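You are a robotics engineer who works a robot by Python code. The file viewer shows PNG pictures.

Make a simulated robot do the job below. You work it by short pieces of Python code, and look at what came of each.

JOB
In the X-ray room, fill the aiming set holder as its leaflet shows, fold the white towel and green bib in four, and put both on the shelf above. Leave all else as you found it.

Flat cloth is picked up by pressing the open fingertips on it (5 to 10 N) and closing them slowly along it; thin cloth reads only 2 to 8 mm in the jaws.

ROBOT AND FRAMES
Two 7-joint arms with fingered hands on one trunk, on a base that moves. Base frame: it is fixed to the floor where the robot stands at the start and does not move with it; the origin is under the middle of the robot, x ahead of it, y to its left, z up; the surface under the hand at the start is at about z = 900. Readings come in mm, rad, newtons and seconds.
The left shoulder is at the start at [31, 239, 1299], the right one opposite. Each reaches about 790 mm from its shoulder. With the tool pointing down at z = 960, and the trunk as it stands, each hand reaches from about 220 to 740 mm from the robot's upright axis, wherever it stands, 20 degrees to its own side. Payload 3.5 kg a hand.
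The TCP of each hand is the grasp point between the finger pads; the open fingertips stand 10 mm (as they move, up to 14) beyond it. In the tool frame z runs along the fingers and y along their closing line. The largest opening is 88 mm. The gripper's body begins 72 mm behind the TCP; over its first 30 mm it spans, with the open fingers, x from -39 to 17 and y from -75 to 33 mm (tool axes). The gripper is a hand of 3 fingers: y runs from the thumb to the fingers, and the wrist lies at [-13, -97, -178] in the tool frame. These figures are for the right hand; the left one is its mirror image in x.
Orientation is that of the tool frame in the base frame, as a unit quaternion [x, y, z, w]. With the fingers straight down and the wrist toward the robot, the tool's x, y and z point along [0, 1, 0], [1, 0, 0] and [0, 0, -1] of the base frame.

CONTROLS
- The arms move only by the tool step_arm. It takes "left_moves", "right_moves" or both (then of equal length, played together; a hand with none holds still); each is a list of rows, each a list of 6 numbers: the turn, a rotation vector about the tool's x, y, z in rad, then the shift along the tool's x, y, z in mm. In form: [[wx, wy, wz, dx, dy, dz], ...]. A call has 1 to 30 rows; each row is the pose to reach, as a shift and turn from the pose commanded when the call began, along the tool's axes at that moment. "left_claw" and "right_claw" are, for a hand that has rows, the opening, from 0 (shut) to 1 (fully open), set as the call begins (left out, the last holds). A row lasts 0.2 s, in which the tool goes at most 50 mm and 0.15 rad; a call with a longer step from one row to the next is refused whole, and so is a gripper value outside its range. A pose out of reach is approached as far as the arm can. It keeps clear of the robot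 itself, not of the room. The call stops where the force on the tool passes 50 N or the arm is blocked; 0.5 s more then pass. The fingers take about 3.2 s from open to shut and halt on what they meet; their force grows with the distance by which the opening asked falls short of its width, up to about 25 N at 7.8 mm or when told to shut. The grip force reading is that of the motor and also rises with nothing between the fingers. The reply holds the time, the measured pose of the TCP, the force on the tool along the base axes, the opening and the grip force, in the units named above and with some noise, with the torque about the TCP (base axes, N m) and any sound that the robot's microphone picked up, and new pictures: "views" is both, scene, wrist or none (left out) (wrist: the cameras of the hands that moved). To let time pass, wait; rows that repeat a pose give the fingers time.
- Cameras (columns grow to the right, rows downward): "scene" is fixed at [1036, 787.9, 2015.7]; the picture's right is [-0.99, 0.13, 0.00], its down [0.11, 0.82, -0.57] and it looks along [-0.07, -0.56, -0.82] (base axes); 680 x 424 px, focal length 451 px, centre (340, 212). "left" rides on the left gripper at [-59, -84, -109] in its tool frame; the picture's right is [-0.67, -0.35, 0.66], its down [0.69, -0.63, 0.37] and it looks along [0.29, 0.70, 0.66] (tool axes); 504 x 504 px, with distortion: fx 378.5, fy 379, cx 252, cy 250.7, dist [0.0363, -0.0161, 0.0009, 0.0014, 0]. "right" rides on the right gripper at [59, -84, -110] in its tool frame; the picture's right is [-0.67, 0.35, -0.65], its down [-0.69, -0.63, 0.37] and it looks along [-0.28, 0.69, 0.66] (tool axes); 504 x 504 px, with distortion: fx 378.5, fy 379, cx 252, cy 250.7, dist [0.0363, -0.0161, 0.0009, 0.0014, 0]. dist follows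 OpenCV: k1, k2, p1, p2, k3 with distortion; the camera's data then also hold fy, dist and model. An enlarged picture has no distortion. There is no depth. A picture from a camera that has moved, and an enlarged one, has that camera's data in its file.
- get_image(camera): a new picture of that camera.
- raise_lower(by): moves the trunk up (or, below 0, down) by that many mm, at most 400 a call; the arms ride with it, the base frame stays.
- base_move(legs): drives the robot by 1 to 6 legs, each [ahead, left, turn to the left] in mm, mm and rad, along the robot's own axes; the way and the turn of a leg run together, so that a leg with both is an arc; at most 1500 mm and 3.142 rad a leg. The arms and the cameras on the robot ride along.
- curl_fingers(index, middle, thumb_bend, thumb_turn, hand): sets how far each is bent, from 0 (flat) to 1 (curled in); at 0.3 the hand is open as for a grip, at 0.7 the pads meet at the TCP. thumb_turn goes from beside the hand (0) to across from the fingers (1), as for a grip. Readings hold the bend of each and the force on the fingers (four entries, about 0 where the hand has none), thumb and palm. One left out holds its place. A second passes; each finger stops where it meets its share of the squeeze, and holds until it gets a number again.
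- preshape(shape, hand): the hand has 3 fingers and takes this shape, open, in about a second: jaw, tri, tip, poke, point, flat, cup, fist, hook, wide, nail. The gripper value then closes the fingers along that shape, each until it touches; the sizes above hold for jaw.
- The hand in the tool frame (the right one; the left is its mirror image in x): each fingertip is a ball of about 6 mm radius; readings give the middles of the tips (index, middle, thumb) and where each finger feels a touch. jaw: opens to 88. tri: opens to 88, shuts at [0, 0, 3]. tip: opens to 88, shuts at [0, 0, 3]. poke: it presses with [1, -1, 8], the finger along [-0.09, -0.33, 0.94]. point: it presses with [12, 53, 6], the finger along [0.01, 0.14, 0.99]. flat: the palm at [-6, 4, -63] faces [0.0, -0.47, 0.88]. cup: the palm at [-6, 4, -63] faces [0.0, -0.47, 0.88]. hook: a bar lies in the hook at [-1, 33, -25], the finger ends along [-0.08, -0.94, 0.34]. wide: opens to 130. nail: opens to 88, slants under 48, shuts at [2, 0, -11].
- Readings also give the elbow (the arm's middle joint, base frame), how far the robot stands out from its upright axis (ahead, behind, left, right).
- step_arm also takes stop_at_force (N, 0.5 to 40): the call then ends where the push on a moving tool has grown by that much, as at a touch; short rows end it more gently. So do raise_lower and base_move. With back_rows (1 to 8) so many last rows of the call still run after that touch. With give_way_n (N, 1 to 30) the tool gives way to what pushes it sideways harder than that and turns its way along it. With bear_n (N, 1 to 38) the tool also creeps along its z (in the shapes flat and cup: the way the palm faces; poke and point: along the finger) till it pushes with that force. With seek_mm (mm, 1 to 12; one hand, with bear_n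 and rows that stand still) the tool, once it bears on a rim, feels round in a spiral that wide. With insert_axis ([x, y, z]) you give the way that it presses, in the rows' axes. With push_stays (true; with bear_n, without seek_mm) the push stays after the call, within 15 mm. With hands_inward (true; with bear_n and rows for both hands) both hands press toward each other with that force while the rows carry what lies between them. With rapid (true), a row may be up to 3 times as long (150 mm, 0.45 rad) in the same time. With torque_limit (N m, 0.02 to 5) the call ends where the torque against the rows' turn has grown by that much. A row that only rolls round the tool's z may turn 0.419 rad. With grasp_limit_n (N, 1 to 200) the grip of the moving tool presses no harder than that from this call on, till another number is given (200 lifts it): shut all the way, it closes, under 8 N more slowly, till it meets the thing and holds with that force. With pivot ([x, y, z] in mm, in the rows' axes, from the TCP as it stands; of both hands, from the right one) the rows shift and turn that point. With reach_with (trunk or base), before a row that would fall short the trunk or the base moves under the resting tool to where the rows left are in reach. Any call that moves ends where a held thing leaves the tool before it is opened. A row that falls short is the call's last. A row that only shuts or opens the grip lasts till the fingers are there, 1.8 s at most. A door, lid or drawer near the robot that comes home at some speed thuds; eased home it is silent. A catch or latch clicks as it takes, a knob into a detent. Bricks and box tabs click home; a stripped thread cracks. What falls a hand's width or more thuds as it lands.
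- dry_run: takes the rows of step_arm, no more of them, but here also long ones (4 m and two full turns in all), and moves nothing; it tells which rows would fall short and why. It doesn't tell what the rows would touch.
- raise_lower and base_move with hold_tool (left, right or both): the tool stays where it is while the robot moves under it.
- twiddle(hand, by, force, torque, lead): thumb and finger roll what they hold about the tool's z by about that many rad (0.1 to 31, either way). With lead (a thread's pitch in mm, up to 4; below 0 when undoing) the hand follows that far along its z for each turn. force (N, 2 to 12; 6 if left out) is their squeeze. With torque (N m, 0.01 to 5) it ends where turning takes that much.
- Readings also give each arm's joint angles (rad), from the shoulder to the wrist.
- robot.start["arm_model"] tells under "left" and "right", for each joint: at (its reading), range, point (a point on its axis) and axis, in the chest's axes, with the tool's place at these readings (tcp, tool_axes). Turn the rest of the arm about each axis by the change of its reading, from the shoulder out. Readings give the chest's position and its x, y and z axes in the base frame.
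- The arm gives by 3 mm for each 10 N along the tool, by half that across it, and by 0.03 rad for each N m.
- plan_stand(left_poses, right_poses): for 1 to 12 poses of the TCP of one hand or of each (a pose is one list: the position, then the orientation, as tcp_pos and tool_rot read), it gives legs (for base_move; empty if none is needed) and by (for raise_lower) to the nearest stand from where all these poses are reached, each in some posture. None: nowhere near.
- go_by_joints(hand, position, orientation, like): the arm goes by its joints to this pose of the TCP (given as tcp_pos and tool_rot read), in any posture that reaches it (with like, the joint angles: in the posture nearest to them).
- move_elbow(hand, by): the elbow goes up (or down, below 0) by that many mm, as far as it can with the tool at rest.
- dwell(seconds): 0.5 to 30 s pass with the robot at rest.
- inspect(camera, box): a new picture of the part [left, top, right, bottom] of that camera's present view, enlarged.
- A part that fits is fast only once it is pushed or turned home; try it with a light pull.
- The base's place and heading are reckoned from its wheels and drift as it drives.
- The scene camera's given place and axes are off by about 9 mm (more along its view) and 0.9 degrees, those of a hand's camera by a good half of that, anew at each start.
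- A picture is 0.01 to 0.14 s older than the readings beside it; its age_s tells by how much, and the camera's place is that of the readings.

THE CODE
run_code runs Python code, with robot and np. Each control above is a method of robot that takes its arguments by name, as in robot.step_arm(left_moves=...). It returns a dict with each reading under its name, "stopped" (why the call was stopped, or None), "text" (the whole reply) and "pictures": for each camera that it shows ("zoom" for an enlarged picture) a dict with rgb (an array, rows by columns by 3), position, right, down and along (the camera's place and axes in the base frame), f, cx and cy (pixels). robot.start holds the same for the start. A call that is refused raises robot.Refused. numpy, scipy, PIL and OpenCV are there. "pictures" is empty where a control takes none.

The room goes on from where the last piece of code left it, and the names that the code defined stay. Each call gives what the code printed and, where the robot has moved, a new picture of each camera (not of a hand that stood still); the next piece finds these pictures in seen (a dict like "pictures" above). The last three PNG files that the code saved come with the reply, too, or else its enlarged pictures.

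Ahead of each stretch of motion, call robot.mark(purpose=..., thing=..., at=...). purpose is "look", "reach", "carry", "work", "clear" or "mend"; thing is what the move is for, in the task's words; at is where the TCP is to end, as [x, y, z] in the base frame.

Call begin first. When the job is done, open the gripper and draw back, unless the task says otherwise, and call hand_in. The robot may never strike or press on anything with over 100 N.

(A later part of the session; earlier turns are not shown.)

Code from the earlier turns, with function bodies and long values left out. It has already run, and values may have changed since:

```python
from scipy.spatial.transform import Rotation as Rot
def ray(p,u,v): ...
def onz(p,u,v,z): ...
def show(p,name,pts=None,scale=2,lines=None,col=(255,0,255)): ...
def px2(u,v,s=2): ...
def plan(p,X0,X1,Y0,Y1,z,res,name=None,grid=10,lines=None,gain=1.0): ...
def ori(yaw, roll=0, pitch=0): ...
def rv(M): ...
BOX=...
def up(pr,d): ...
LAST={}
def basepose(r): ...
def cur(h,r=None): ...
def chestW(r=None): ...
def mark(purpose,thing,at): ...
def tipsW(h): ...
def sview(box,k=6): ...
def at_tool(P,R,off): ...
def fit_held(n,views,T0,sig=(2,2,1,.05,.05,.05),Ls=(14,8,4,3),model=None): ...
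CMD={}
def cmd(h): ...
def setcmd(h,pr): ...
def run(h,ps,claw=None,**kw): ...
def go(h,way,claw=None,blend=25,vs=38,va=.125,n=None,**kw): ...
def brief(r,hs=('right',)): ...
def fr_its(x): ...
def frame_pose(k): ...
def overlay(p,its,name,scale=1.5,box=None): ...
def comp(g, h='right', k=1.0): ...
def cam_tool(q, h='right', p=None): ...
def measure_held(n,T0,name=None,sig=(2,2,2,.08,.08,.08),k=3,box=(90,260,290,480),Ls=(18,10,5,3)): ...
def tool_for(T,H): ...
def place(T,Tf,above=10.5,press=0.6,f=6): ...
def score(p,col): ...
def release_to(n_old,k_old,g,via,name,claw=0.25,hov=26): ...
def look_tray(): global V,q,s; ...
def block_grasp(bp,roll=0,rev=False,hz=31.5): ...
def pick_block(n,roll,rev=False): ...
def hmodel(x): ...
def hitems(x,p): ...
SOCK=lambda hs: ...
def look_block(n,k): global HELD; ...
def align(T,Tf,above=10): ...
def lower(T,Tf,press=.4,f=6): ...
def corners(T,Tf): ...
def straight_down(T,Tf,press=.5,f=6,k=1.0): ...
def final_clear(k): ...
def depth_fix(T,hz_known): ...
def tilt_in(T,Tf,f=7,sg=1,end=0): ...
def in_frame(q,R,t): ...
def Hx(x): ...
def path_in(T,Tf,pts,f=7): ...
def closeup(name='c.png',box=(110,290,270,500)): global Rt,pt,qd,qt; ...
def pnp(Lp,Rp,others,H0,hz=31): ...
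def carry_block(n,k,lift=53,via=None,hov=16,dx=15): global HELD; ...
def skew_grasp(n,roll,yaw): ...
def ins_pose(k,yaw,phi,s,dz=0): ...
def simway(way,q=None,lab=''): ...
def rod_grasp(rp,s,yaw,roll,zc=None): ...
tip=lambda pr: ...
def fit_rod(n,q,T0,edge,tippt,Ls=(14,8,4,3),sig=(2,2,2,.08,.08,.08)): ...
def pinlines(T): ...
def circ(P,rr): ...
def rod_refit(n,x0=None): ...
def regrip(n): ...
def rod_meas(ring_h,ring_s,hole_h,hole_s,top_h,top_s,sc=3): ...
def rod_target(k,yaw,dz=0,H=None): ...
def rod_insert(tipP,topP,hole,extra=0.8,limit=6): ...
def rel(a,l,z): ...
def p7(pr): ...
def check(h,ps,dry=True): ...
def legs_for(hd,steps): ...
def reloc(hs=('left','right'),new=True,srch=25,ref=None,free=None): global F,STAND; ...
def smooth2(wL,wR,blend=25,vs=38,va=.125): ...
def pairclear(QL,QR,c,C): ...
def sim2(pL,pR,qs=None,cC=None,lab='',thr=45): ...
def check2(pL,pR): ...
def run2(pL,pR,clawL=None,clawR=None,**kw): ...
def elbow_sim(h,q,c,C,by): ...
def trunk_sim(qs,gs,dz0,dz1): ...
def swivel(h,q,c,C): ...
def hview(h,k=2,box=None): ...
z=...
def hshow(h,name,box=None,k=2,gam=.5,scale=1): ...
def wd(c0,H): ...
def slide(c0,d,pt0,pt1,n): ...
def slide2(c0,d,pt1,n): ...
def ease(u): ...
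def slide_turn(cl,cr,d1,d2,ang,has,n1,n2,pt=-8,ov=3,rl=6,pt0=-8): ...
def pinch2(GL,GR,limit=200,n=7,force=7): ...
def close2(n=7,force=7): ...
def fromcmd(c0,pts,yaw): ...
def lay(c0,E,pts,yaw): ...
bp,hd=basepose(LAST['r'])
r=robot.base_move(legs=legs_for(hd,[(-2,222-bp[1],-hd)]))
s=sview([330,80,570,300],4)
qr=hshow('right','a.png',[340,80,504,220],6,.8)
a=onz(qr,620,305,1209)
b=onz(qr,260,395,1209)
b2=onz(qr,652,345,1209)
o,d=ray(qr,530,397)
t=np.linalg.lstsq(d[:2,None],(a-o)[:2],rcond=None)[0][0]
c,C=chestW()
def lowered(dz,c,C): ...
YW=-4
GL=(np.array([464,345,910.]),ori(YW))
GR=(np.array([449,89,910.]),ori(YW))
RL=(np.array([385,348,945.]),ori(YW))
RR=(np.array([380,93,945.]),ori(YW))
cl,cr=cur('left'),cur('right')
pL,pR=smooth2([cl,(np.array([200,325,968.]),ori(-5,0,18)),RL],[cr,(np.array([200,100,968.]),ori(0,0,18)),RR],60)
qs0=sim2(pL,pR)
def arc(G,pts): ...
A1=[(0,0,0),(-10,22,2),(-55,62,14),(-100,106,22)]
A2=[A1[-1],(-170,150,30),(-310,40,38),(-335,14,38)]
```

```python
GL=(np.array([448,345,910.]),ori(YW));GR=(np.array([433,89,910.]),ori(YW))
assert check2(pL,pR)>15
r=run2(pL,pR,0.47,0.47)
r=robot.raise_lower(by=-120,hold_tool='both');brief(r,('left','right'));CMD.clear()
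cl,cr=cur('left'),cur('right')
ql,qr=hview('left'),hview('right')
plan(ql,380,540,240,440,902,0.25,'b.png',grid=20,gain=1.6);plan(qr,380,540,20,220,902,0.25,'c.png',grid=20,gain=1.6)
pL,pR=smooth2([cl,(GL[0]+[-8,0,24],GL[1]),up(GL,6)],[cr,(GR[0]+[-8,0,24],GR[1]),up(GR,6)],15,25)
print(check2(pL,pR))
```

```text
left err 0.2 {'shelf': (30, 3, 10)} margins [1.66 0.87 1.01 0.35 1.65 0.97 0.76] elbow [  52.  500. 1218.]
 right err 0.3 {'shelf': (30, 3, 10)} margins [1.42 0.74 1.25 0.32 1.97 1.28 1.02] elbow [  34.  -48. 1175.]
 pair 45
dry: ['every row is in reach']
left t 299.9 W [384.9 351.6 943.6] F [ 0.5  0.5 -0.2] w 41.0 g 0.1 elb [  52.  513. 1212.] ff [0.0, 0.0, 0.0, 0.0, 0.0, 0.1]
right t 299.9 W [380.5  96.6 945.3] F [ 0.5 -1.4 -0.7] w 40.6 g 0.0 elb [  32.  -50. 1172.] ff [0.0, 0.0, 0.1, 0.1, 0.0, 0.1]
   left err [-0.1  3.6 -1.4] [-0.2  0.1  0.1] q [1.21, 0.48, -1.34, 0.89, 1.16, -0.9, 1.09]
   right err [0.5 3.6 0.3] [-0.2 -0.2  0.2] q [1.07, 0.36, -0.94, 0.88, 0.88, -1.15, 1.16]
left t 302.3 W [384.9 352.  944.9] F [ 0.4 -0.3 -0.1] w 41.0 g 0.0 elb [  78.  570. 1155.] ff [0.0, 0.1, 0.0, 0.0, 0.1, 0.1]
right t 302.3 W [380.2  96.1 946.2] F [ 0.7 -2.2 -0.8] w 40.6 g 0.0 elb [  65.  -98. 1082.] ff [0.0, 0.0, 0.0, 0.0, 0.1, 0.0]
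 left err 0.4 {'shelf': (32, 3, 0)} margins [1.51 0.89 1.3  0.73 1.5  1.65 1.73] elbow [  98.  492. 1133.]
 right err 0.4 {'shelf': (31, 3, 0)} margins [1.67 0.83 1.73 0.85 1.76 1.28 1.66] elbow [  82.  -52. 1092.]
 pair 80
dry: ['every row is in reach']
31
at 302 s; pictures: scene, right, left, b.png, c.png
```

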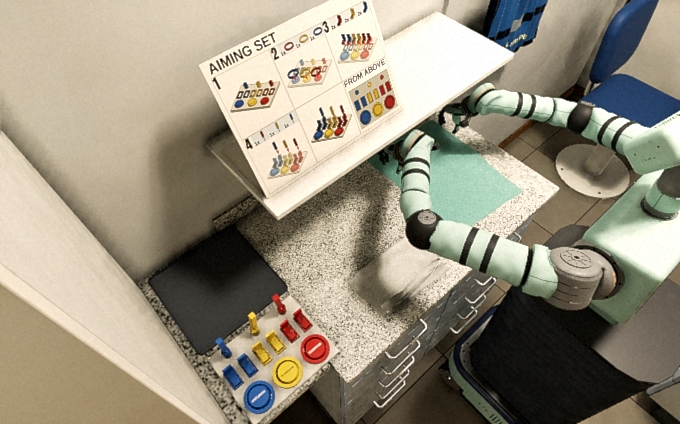

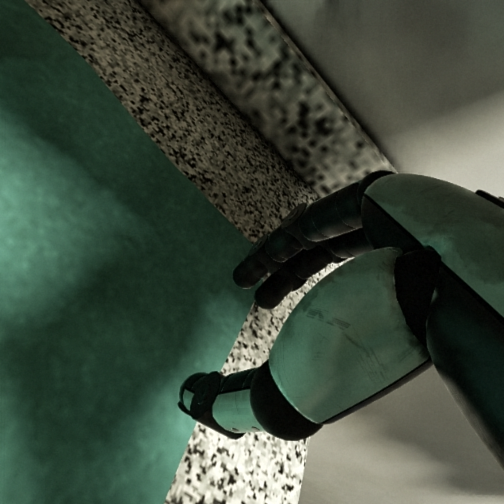

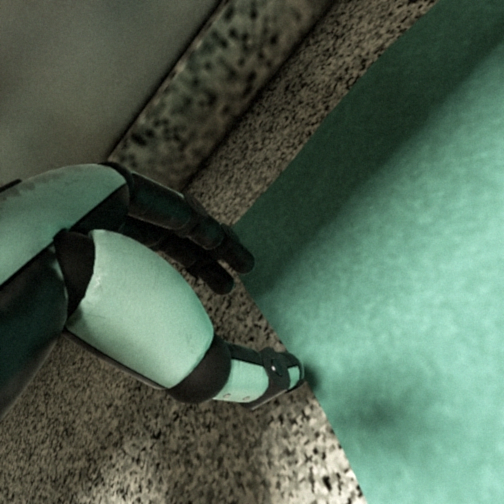

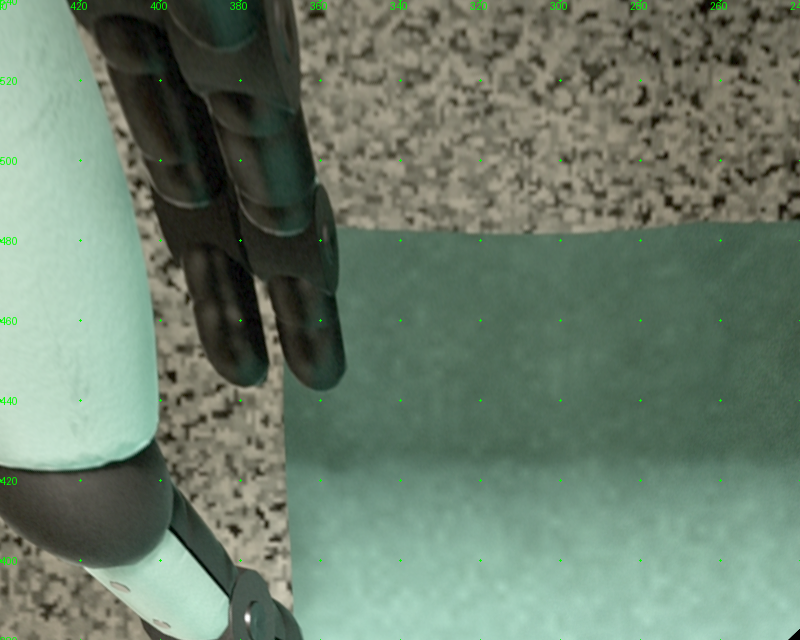

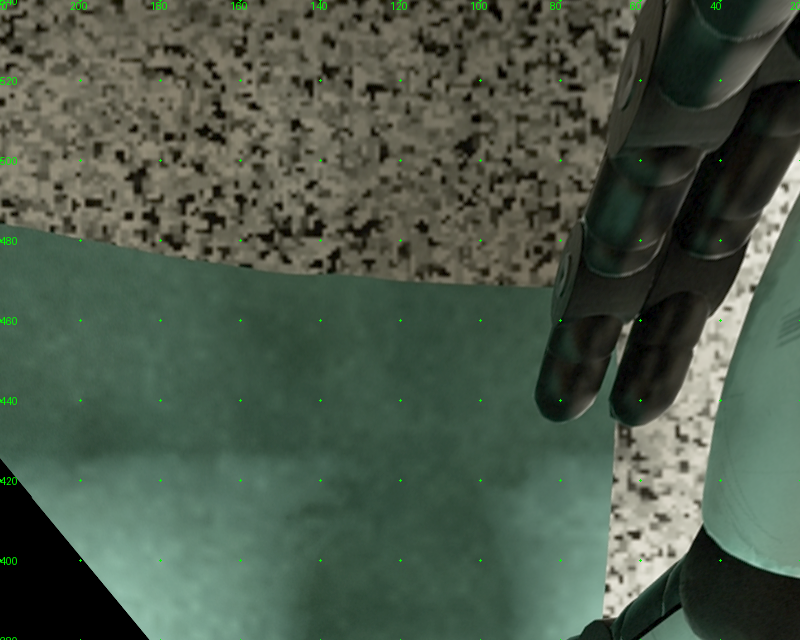

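```python
r=run2(pL,pR);assert not r['stopped']
r=robot.step_arm(left_moves=z*5,right_moves=z*5,bear_n=7);brief(r,('left','right'));CMD.clear();print(tipsW('left'),tipsW('right'))
mark('work','green bib',GR[0])
r=close2(9)
ql=hshow('left','b.png',[130,180,450,480],2,.6);qr=hshow('right','c.png',[60,180,380,480],2,.6)
cl,cr=cur('left'),cur('right');GL=(up(cl,3)[0],ori(YW));GR=(up(cr,3)[0],ori(YW))
pL,pR=smooth2([cl]+arc(GL,A1[1:]),[cr]+arc(GR,A1[1:]),20,20)
if check2(pL,pR)>15:
    r=run2(pL,pR);CMD.clear()
    s=sview([330,80,570,300],4);show(s,'a.png',scale=1.2)
```

```text
left t 303.6 W [448.1 344.  914.7] F [ 0.1  0.3 -0.5] w 41.0 g 0.0 elb [  94.  494. 1134.] ff [0.0, 0.0, 0.0, 0.1, 0.0, 0.0]
right t 303.6 W [433.   89.6 915.1] F [ 0.7 -0.9  0.8] w 40.6 g 0.1 elb [  78.  -54. 1091.] ff [0.0, 0.1, 0.0, 0.0, 0.0, 0.0]
   left err [ 0.1 -1.  -1.3] [0.1 0.2 0. ] q [1.45, 0.5, -1.23, 0.78, 1.36, -1.06, 0.94]
   right err [ 0.   0.6 -0.9] [ 0.1  0.1 -0.1] q [1.29, 0.44, -0.82, 0.9, 1.03, -1.34, 1.12]
left t 304.8 W [448.3 344.6 910. ] F [0.6 0.9 6.1] w 41.5 g 0.1 elb [  94.  490. 1130.] ff [0.0, 0.0, 0.0, 0.1, 0.0, 0.0]
right t 304.8 W [432.3  88.4 910.1] F [ 1.7 -1.4  7.6] w 40.8 g 0.0 elb [  78.  -53. 1089.] ff [0.0, 0.0, 0.0, 0.0, 0.1, 0.0]
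[[474.7 337.4 906.6]
 [475.4 351.6 906.4]
 [420.9 346.6 907. ]] [[458.6  92.1 907.3]
 [458.2  77.8 907. ]
 [405.8  90.4 907.6]]
left t 309.0 W [447.6 343.4 909.9] F [-2.5 -2.3  7.3] w 0.0 g 25.1 elb [  95.  487. 1130.] ff [0.0, 0.0, 0.0, 0.1, 5.0, 0.0]
right t 309.0 W [432.2  90.2 910.7] F [ 0.8 -0.2  6.9] w 0.0 g 25.2 elb [  78.  -50. 1089.] ff [0.0, 0.1, 0.0, 0.0, 0.0, 0.0]
[[447.2 337.9 906.5]
 [449.4 353.4 907.1]
 [441.1 344.5 907.2]] [[435.6  96.7 906.4]
 [430.2  80.5 908.6]
 [427.1  90.1 908.4]]
 left err 0.1 {'shelf': (33, 3, 4)} margins [1.52 0.89 1.3  0.73 1.52 1.54 1.27] elbow [  51.  623. 1167.]
 right err 0.1 {'shelf': (35, 3, 3)} margins [1.68 0.83 1.74 0.72 1.84 1.11 1.34] elbow [  40. -145. 1068.]
 pair 78
dry: ['every row is in reach']
left t 311.3 W [ 347.8  351.5 1014.7] F [ 0.2 -2.9 -1.6] w 0.0 g 24.7 elb [  49.  626. 1161.] ff [0.0, 0.1, 0.0, 0.0, 0.0, 0.0]
right t 311.3 W [ 333.1   96.8 1016.5] F [2.1 0.1 1. ] w 0.0 g 24.7 elb [  40. -145. 1065.] ff [0.1, 0.0, 0.0, 0.0, 0.0, 0.0]
   left err [ 0.2  1.1 -4.2] [-0.  -0.1 -0.1] q [1.36, 0.96, -1.2, 1.85, 0.87, -1.35, 1.74]
   right err [ 0.9 -0.4 -3.2] [-0.4  0.4  0.1] q [1.08, 0.7, -0.77, 1.86, 0.84, -1.78, 1.66]
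at 311 s; pictures: scene, right, left, b.png, c.png, a.png
```

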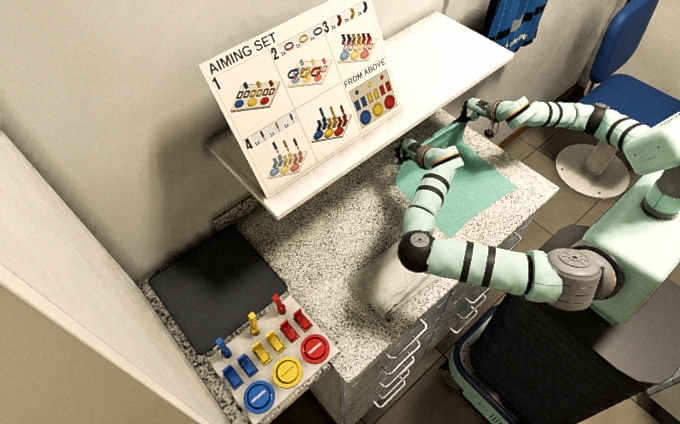

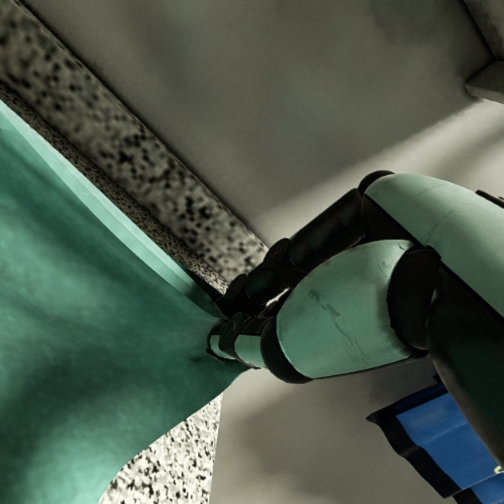

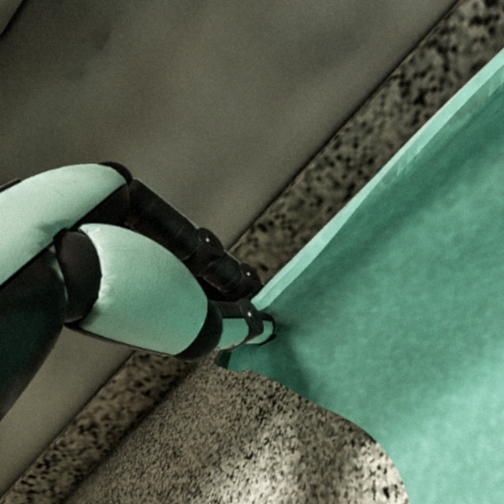

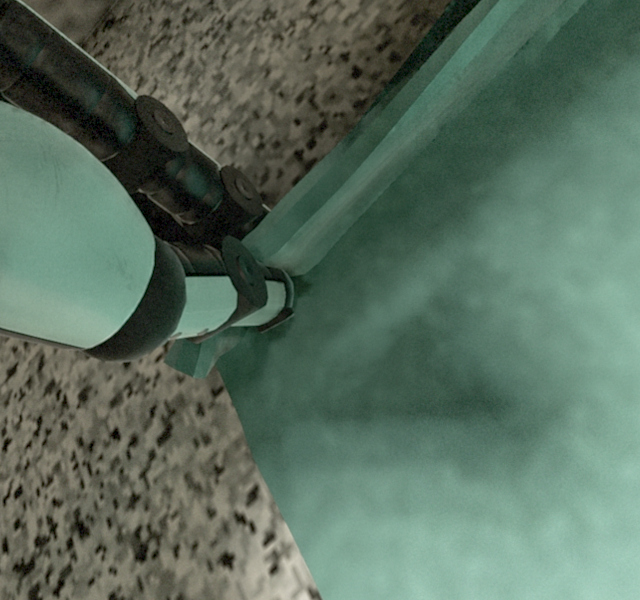

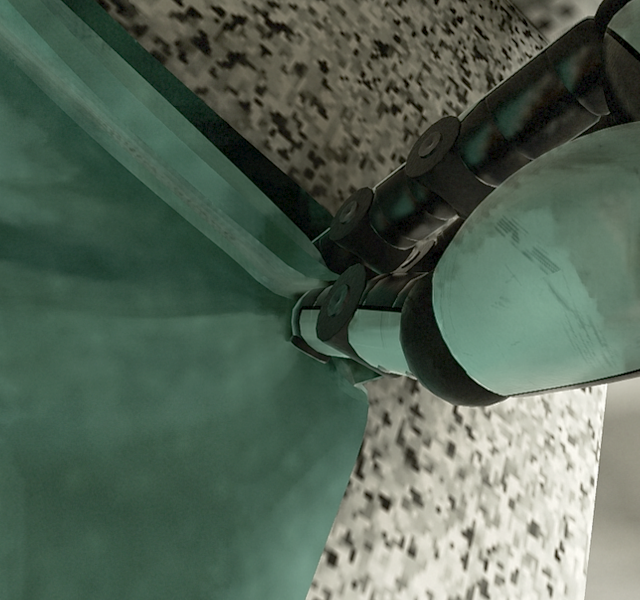

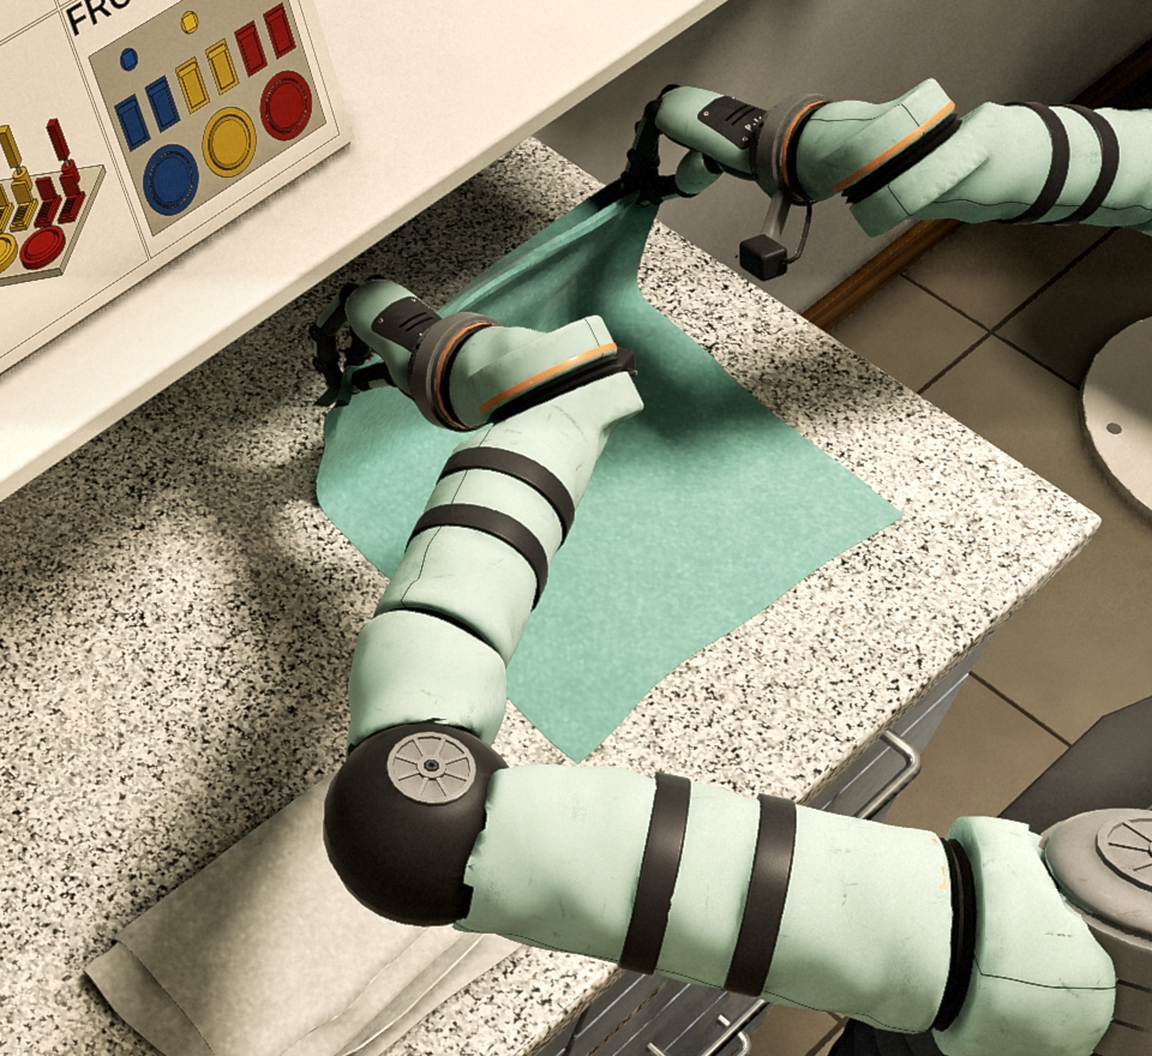

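```python
nl=onz(s,*px2(578,763,1.2),902);nr=onz(s,*px2(903,517,1.2),902);print(nl,nr,np.linalg.norm(nl-nr))
r=robot.raise_lower(by=120,hold_tool='both');brief(r,('left','right'));CMD.clear()
cl,cr=cur('left'),cur('right')
ey=(nl-nr)/np.linalg.norm(nl-nr);ex=np.array([ey[1],-ey[0],0]);m_=(nl+nr)/2+ex*60;m_[2]=923;half=np.linalg.norm(cl[0]-cr[0])/2+1
EL=(m_+ey*half,ori(YW,0,38));ER=(m_-ey*half,ori(YW,0,38));print(EL[0],ER[0])
pts=[(148,1048,30,.35),(32,942,38,.9)]
pL,pR=smooth2(lay(cl,EL,pts,YW),lay(cr,ER,pts,YW),30,24)
m=check2(pL,pR);print(len(pL));print(np.array([p_[0] for p_ in pL]).round().T)
if m>12:
    mark('work','green bib',ER[0])
    r=run2(pL,pR)
    s=sview([380,100,570,290],5);plan(s,40,360,40,440,904,0.36,'a.png',grid=20)
    ql=hshow('left','b.png',None,2,.8);qr=hshow('right','c.png',None,2,.8)
```

```text
[101.7 394.1 902. ] [ 85.5  95.9 902. ] 298.63945380324054
left t 313.8 W [ 347.3  351.2 1013.3] F [ 0.7 -2.3  0.3] w 0.0 g 25.1 elb [  24.  598. 1222.] ff [0.1, 0.0, 0.0, 0.0, 0.1, 0.0]
right t 313.8 W [ 333.    96.9 1015.9] F [ 1.9 -0.8  0.6] w 0.0 g 24.9 elb [  -2. -132. 1154.] ff [0.0, 0.0, 0.0, 0.0, 0.1, 0.0]
[160.5 369.9 923. ] [146.5 113.5 923. ]
 left err 0.3 {'counter': (24, 9, 11)} margins [1.74 1.18 1.14 0.58 2.36 1.36 0.73] elbow [ -86.  653. 1116.]
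 right err 0.2 {'counter': (24, 9, 11)} margins [1.57 1.   1.32 0.62 2.39 1.22 0.89] elbow [-124. -156. 1056.]
 pair 79
dry: ['every row is in reach']
12
[[ 342.  325.  305.  286.  270.  253.  237.  220.  204.  186.  167.  160.]
 [ 352.  355.  358.  360.  361.  363.  364.  366.  367.  368.  369.  370.]
 [1018. 1033. 1040. 1028. 1013.  998.  982.  967.  952.  938.  927.  923.]]
left t 316.7 W [160.1 370.6 923.8] F [ 0.7 -4.5 -0.1] w 0.0 g 25.3 elb [ -90.  654. 1116.] ff [0.1, 0.1, 0.0, 0.0, 0.0, 0.0]
right t 316.7 W [145.9 114.6 923.5] F [ 3.5  1.1 -0.5] w 0.0 g 24.9 elb [-127. -155. 1055.] ff [0.0, 0.0, 0.0, 0.0, 0.1, 0.1]
   left err [-0.4  0.7  0.8] [ 0.1  0.1 -0. ] q [0.57, 0.84, -1.41, 2.0, -0.27, -1.5, 2.26]
   right err [-0.6  1.1  0.5] [ 0.1 -0.3 -0.1] q [0.41, 0.59, -1.24, 1.94, -0.29, -1.64, 2.11]
at 317 s; pictures: scene, right, left, a.png, b.png, c.png
```

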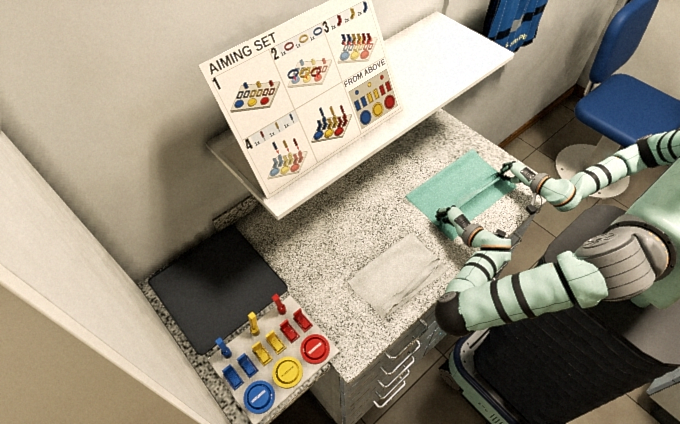

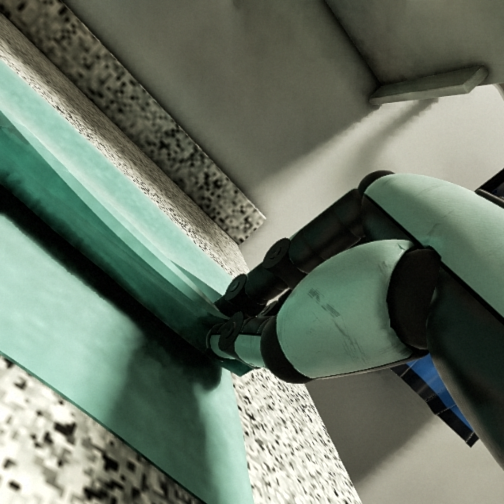

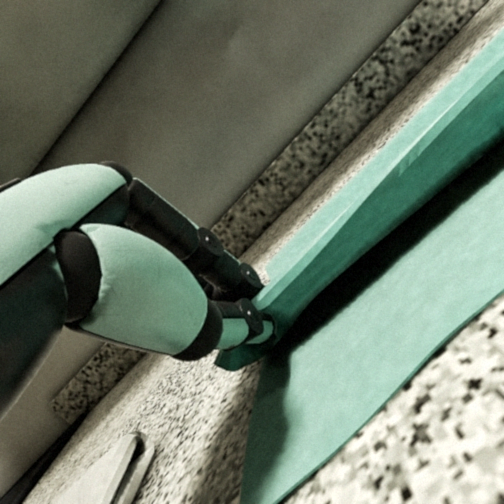

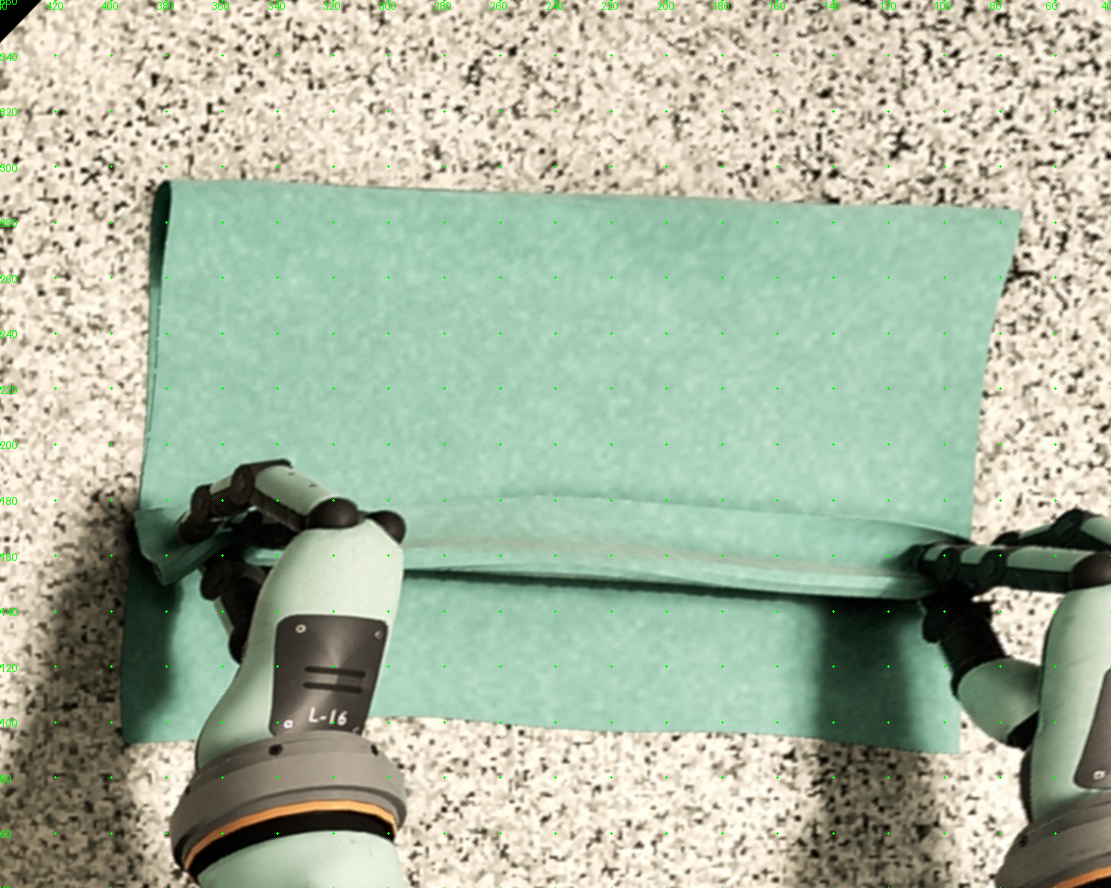

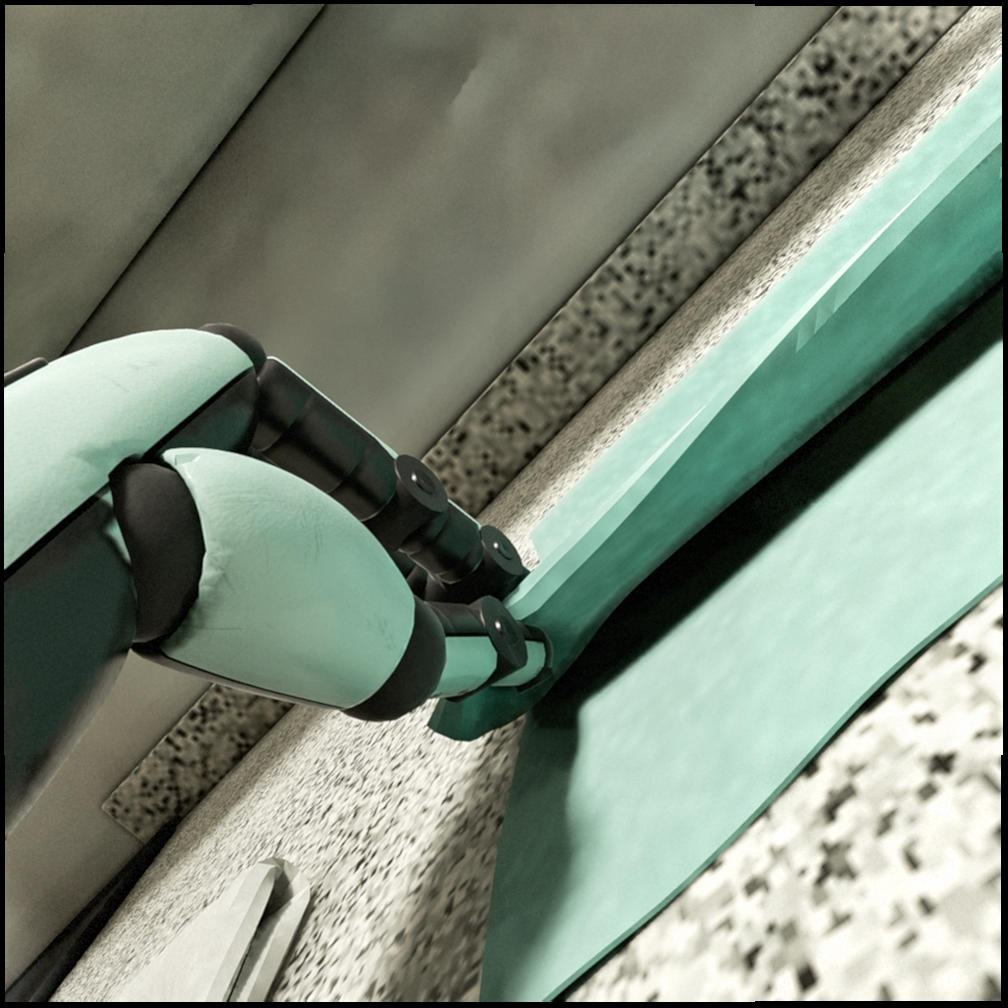

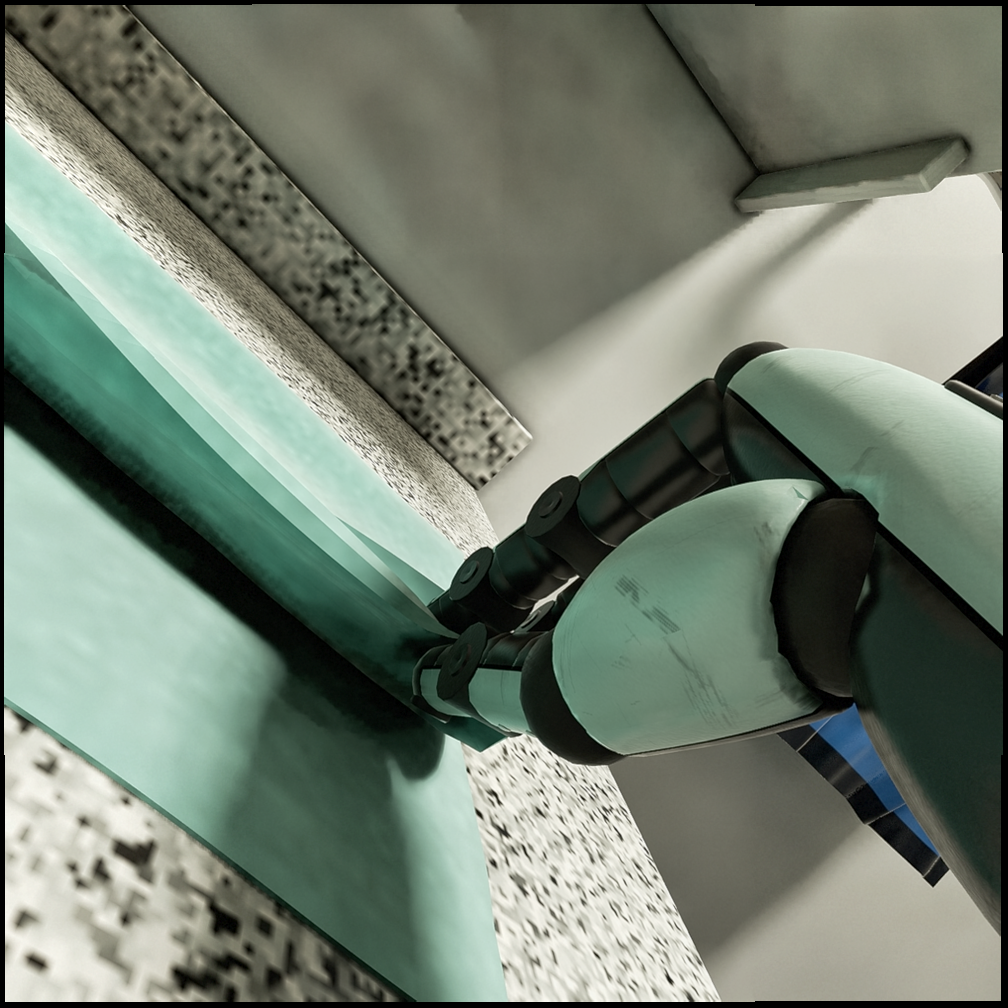

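```python
cl,cr=cmd('left'),cmd('right')
offs=(np.array([9,28,9.]),np.array([-9,28,9.]))
FL=at_tool([222,340,930],ori(YW,-6,-14),offs[0]);FR=at_tool([212,122,930],ori(YW,6,-14),offs[1])
st=[(0,0),(0,1),(-1,3),(-2,5)]
def wd(c0,H): return [(c0[0]+[-2,0,5],c0[1]),(c0[0]+[-28,0,12],ori(YW,0,33)),((c0[0]+H[0])/2+[-14,0,26],ori(YW,0,12)),H]
qL,qR=smooth2(wd(cl,FL),wd(cr,FR),10,22,.125)
pL=[(cl[0]+[a,0,b],cl[1]) for a,b in st]+qL;pR=[(cr[0]+[a,0,b],cr[1]) for a,b in st]+qR
m=check2(pL,pR);print(len(pL))
if m>12:
    mark('reach','green bib',FR[0])
    r=run2(pL,pR,0.47,0.47);print(tipsW('left'),tipsW('right'))
    s=sview([380,100,570,290],5);plan(s,40,360,40,440,904,0.36,'a.png',grid=20)
    ql=hshow('left','b.png',None,2,.8);qr=hshow('right','c.png',None,2,.8)
```

```text
left err 0.2 {'counter': (24, 9, 0)} margins [1.72 1.19 1.15 0.42 1.62 1.31 0.74] elbow [   4.  614. 1194.]
 right err 0.2 {'counter': (24, 9, 0)} margins [1.53 0.87 1.32 0.47 1.77 1.02 0.89] elbow [ -49. -113. 1088.]
 pair 54
dry: ['every row is in reach']
14
left t 320.9 W [196.7 335.3 948. ] F [-0.5  0.9 -1.1] w 42.5 g 0.1 elb [   3.  617. 1195.] ff [0.0, 0.0, 0.1, 0.0, 0.0, 0.0]
right t 320.9 W [187.  131.4 946.8] F [ 0.3 -1.9 -0.1] w 41.8 g 0.0 elb [ -51. -113. 1085.] ff [0.1, 0.1, 0.0, 0.0, 0.0, 0.0]
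   left err [0.1 0.9 1.6] [-0.3 -0.2 -0.4] q [0.99, 0.8, -1.21, 1.76, 1.24, -1.36, 1.56]
   right err [-0.6  0.4  0.4] [-0.1 -0.2 -0.2] q [0.64, 0.46, -0.72, 1.75, 1.09, -1.87, 1.6]
[[221.5 327.6 939.4]
 [222.3 341.2 937.8]
 [169.2 337.9 951.7]] [[213.  135.  938.2]
 [211.8 120.3 935.9]
 [159.5 133.5 951.1]]
at 321 s; pictures: scene, right, left, a.png, b.png, c.png
```

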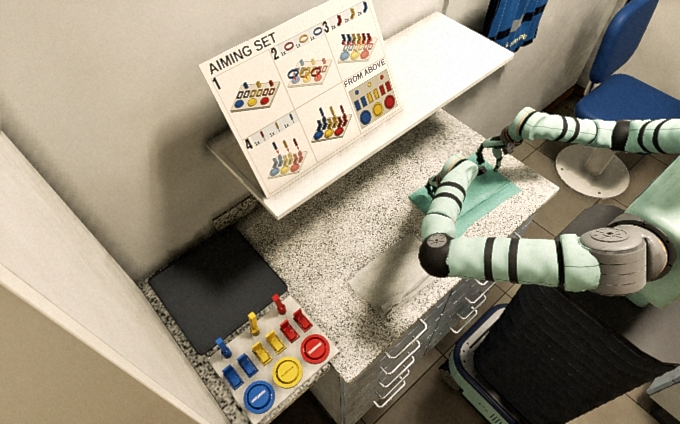

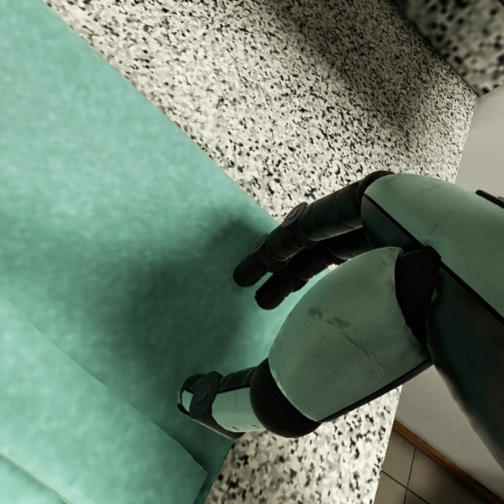

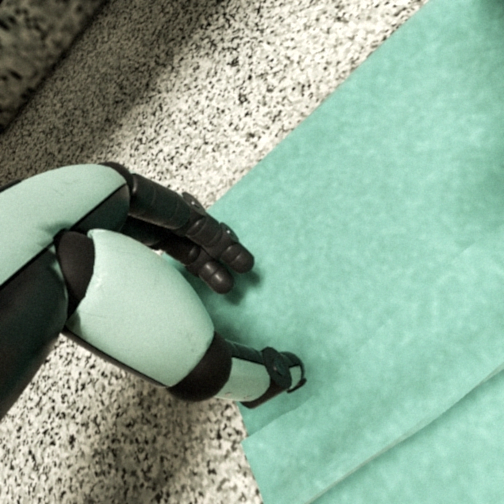

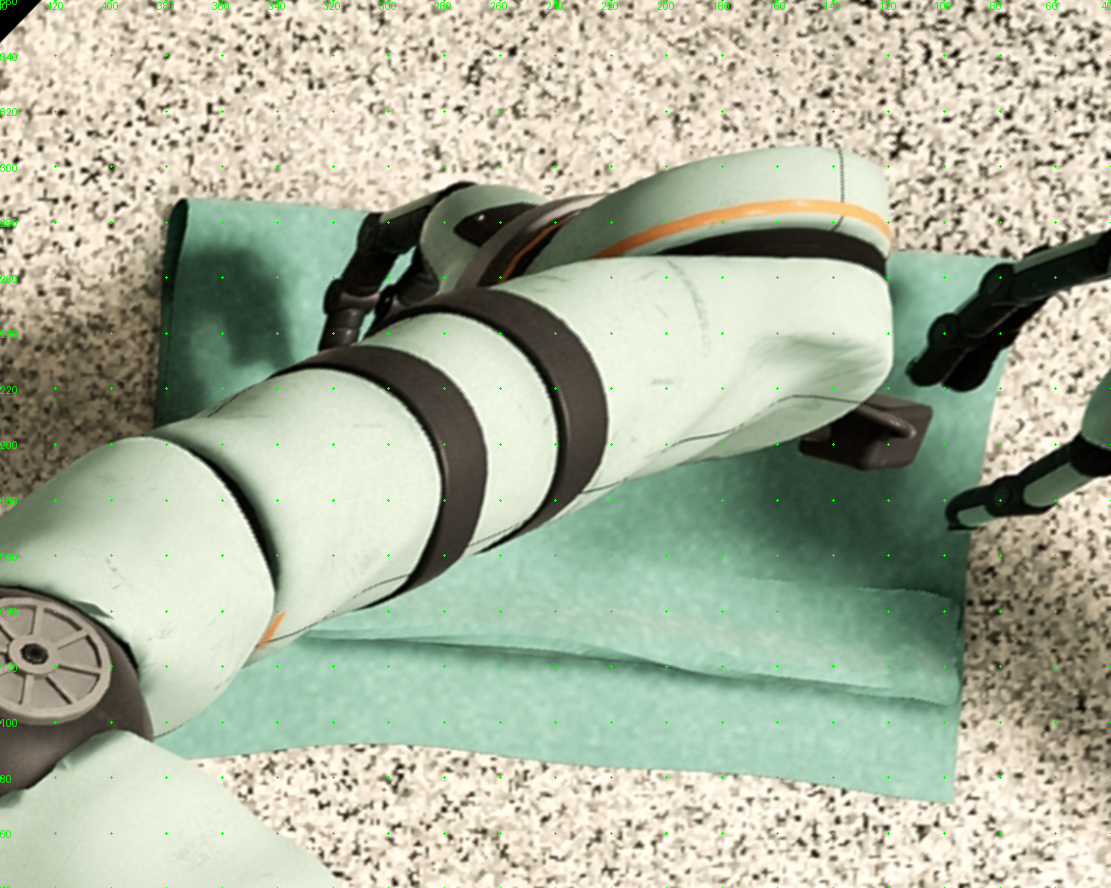

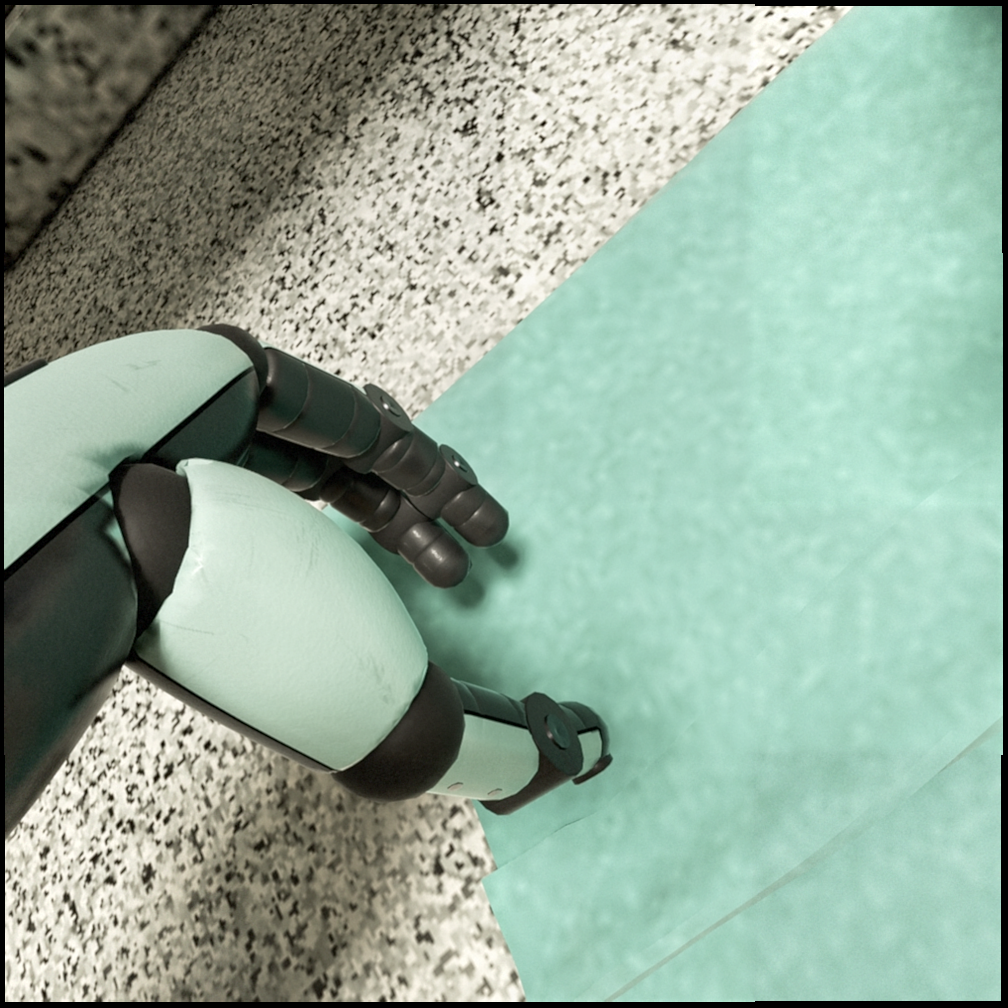

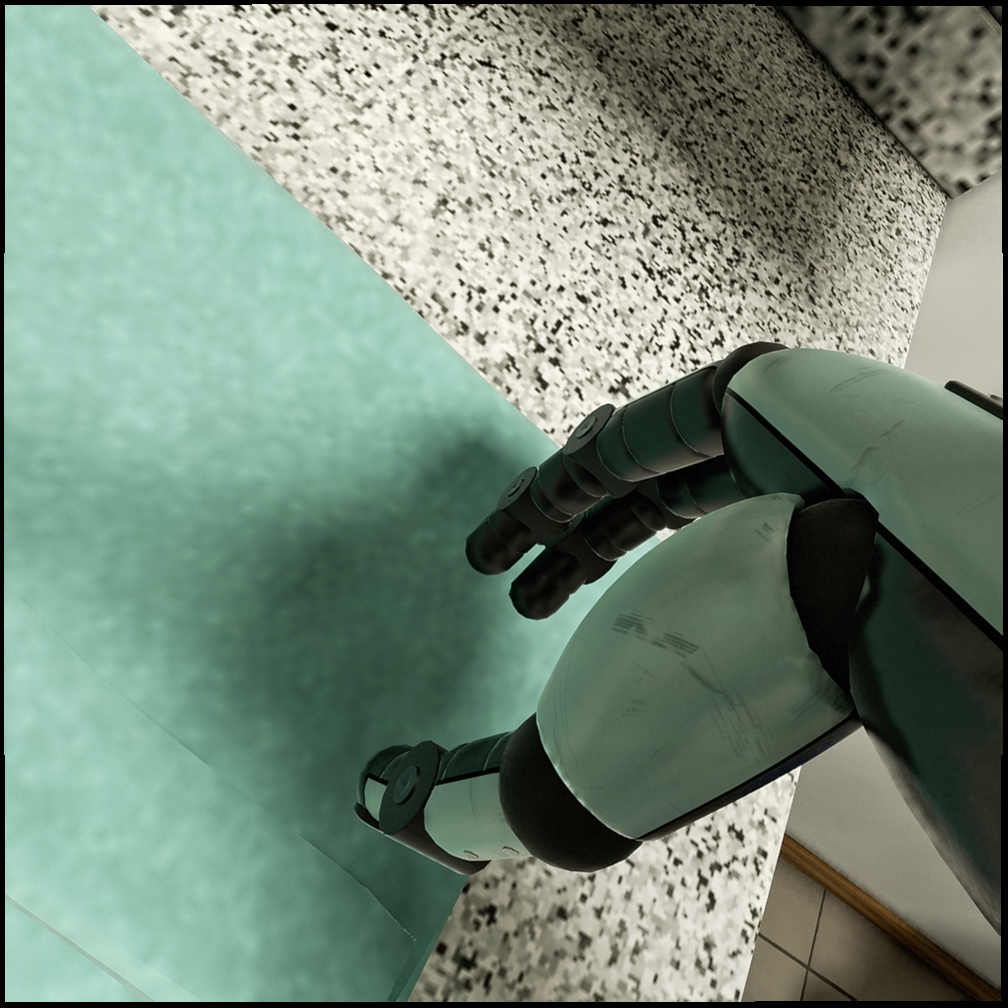

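```python
FL=at_tool([212,341,907],ori(YW,-6,-14),offs[0]);FR=at_tool([189,122,907],ori(YW,6,-14),offs[1])
pL,pR=smooth2([cmd('left'),FL],[cmd('right'),FR],0,16)
r=run2(pL,pR);print(tipsW('left'),tipsW('right'))
r=robot.step_arm(left_moves=z*5,right_moves=z*5,bear_n=7);brief(r,('left','right'));CMD.clear();print(tipsW('left'),tipsW('right'))
cl,cr=cur('left'),cur('right')
def slide3(c0,off,tgt,yaw1,roll,n):
    f=c0[0]+c0[1]@off;d=np.r_[np.array(tgt)-f[:2],0]
    return [at_tool(f+d*ease(k/n),ori(YW+(yaw1-YW)*ease(k/n),roll,-14),off) for k in range(1,n+1)]
pL,pR=slide3(cl,offs[0],(27,345),2,-6,16),slide3(cr,offs[1],(27,124.8),2,6,16)
if check2(pL,pR)>10:
    mark('work','green bib',pR[-1][0])
    r=run2(pL,pR,bear_n=7,push_stays=True);print(tipsW('left'),tipsW('right'))
    s=sview([420,130,600,300],5);show(s,'a.png',scale=1.2)
    ql=hshow('left','b.png',None,2,.8);qr=hshow('right','c.png',None,2,.8)
```

```text
left t 322.0 W [187.  336.6 924.7] F [-0.1 -0.4 -0.5] w 42.5 g 0.1 elb [  -5.  617. 1181.] ff [0.0, 0.0, 0.0, 0.0, 0.0, 0.0]
right t 322.0 W [164.8 131.  923.4] F [ 1.  -2.7  1.7] w 41.8 g 0.0 elb [ -70. -119. 1072.] ff [0.0, 0.0, 0.0, 0.0, 0.1, 0.0]
   left err [0.5 1.1 1.3] [-0.2 -0.3 -0.3] q [0.94, 0.79, -1.22, 1.75, 1.17, -1.33, 1.57]
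   right err [ 0.2 -0.1  0. ] [-0.1 -0.3 -0.2] q [0.57, 0.47, -0.75, 1.79, 1.01, -1.83, 1.61]
[[211.9 328.9 916.1]
 [212.7 342.5 914.6]
 [159.5 339.1 928.4]] [[190.8 134.6 914.9]
 [189.7 119.9 912.5]
 [137.3 133.1 927.6]]
left t 323.5 W [184.9 334.7 915.6] F [ 0.7 -0.5  8.1] w 41.5 g 0.0 elb [  -6.  615. 1175.] ff [0.0, 0.1, 0.0, 0.0, 0.0, 0.1]
right t 323.5 W [163.6 131.8 918.9] F [ 1.2 -2.9  2.1] w 41.8 g 0.1 elb [ -71. -118. 1071.] ff [0.1, 0.1, 0.0, 0.0, 0.1, 0.0]
[[209.6 327.  907.4]
 [209.  340.4 906.3]
 [157.4 337.2 919.1]] [[189.6 135.4 910.4]
 [188.4 120.7 908. ]
 [136.1 133.9 923.1]]
 left err 0.4 {} margins [1.83 1.17 1.22 0.22 1.71 1.1  0.78] elbow [ -65.  654. 1139.]
 right err 0.4 {} margins [1.41 0.87 1.66 0.27 1.86 0.84 1.21] elbow [-163. -157. 1041.]
 pair 59
dry: ['every row is in reach']
left t 327.2 W [  1.8 336.9 917.2] F [1.5 0.3 3.2] w 41.7 g 0.0 elb [ -67.  654. 1137.] ff [0.0, 0.0, 0.0, 0.0, 0.0, 0.0]
right t 327.2 W [  1.5 131.4 917.8] F [ 2.  -1.5  1.3] w 41.5 g 0.1 elb [-167. -156. 1039.] ff [0.0, 0.0, 0.0, 0.0, 0.1, 0.1]
   left err [-0.4  0.1  1.3] [-0.1  0.4  0.1] q [0.67, 0.87, -1.33, 2.35, 0.95, -1.78, 2.22]
   right err [-0.2  0.1 -1.3] [ 0.1 -0.1  0. ] q [0.25, 0.56, -0.89, 2.3, 0.9, -2.02, 1.78]
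[[ 27.9 331.4 906.9]
 [ 26.9 346.2 906.9]
 [-26.5 334.8 921.8]] [[ 27.  137.8 909.2]
 [ 26.8 122.4 907.2]
 [-26.  130.4 922.1]]
at 330 s; pictures: scene, right, left, a.png, b.png, c.png
```

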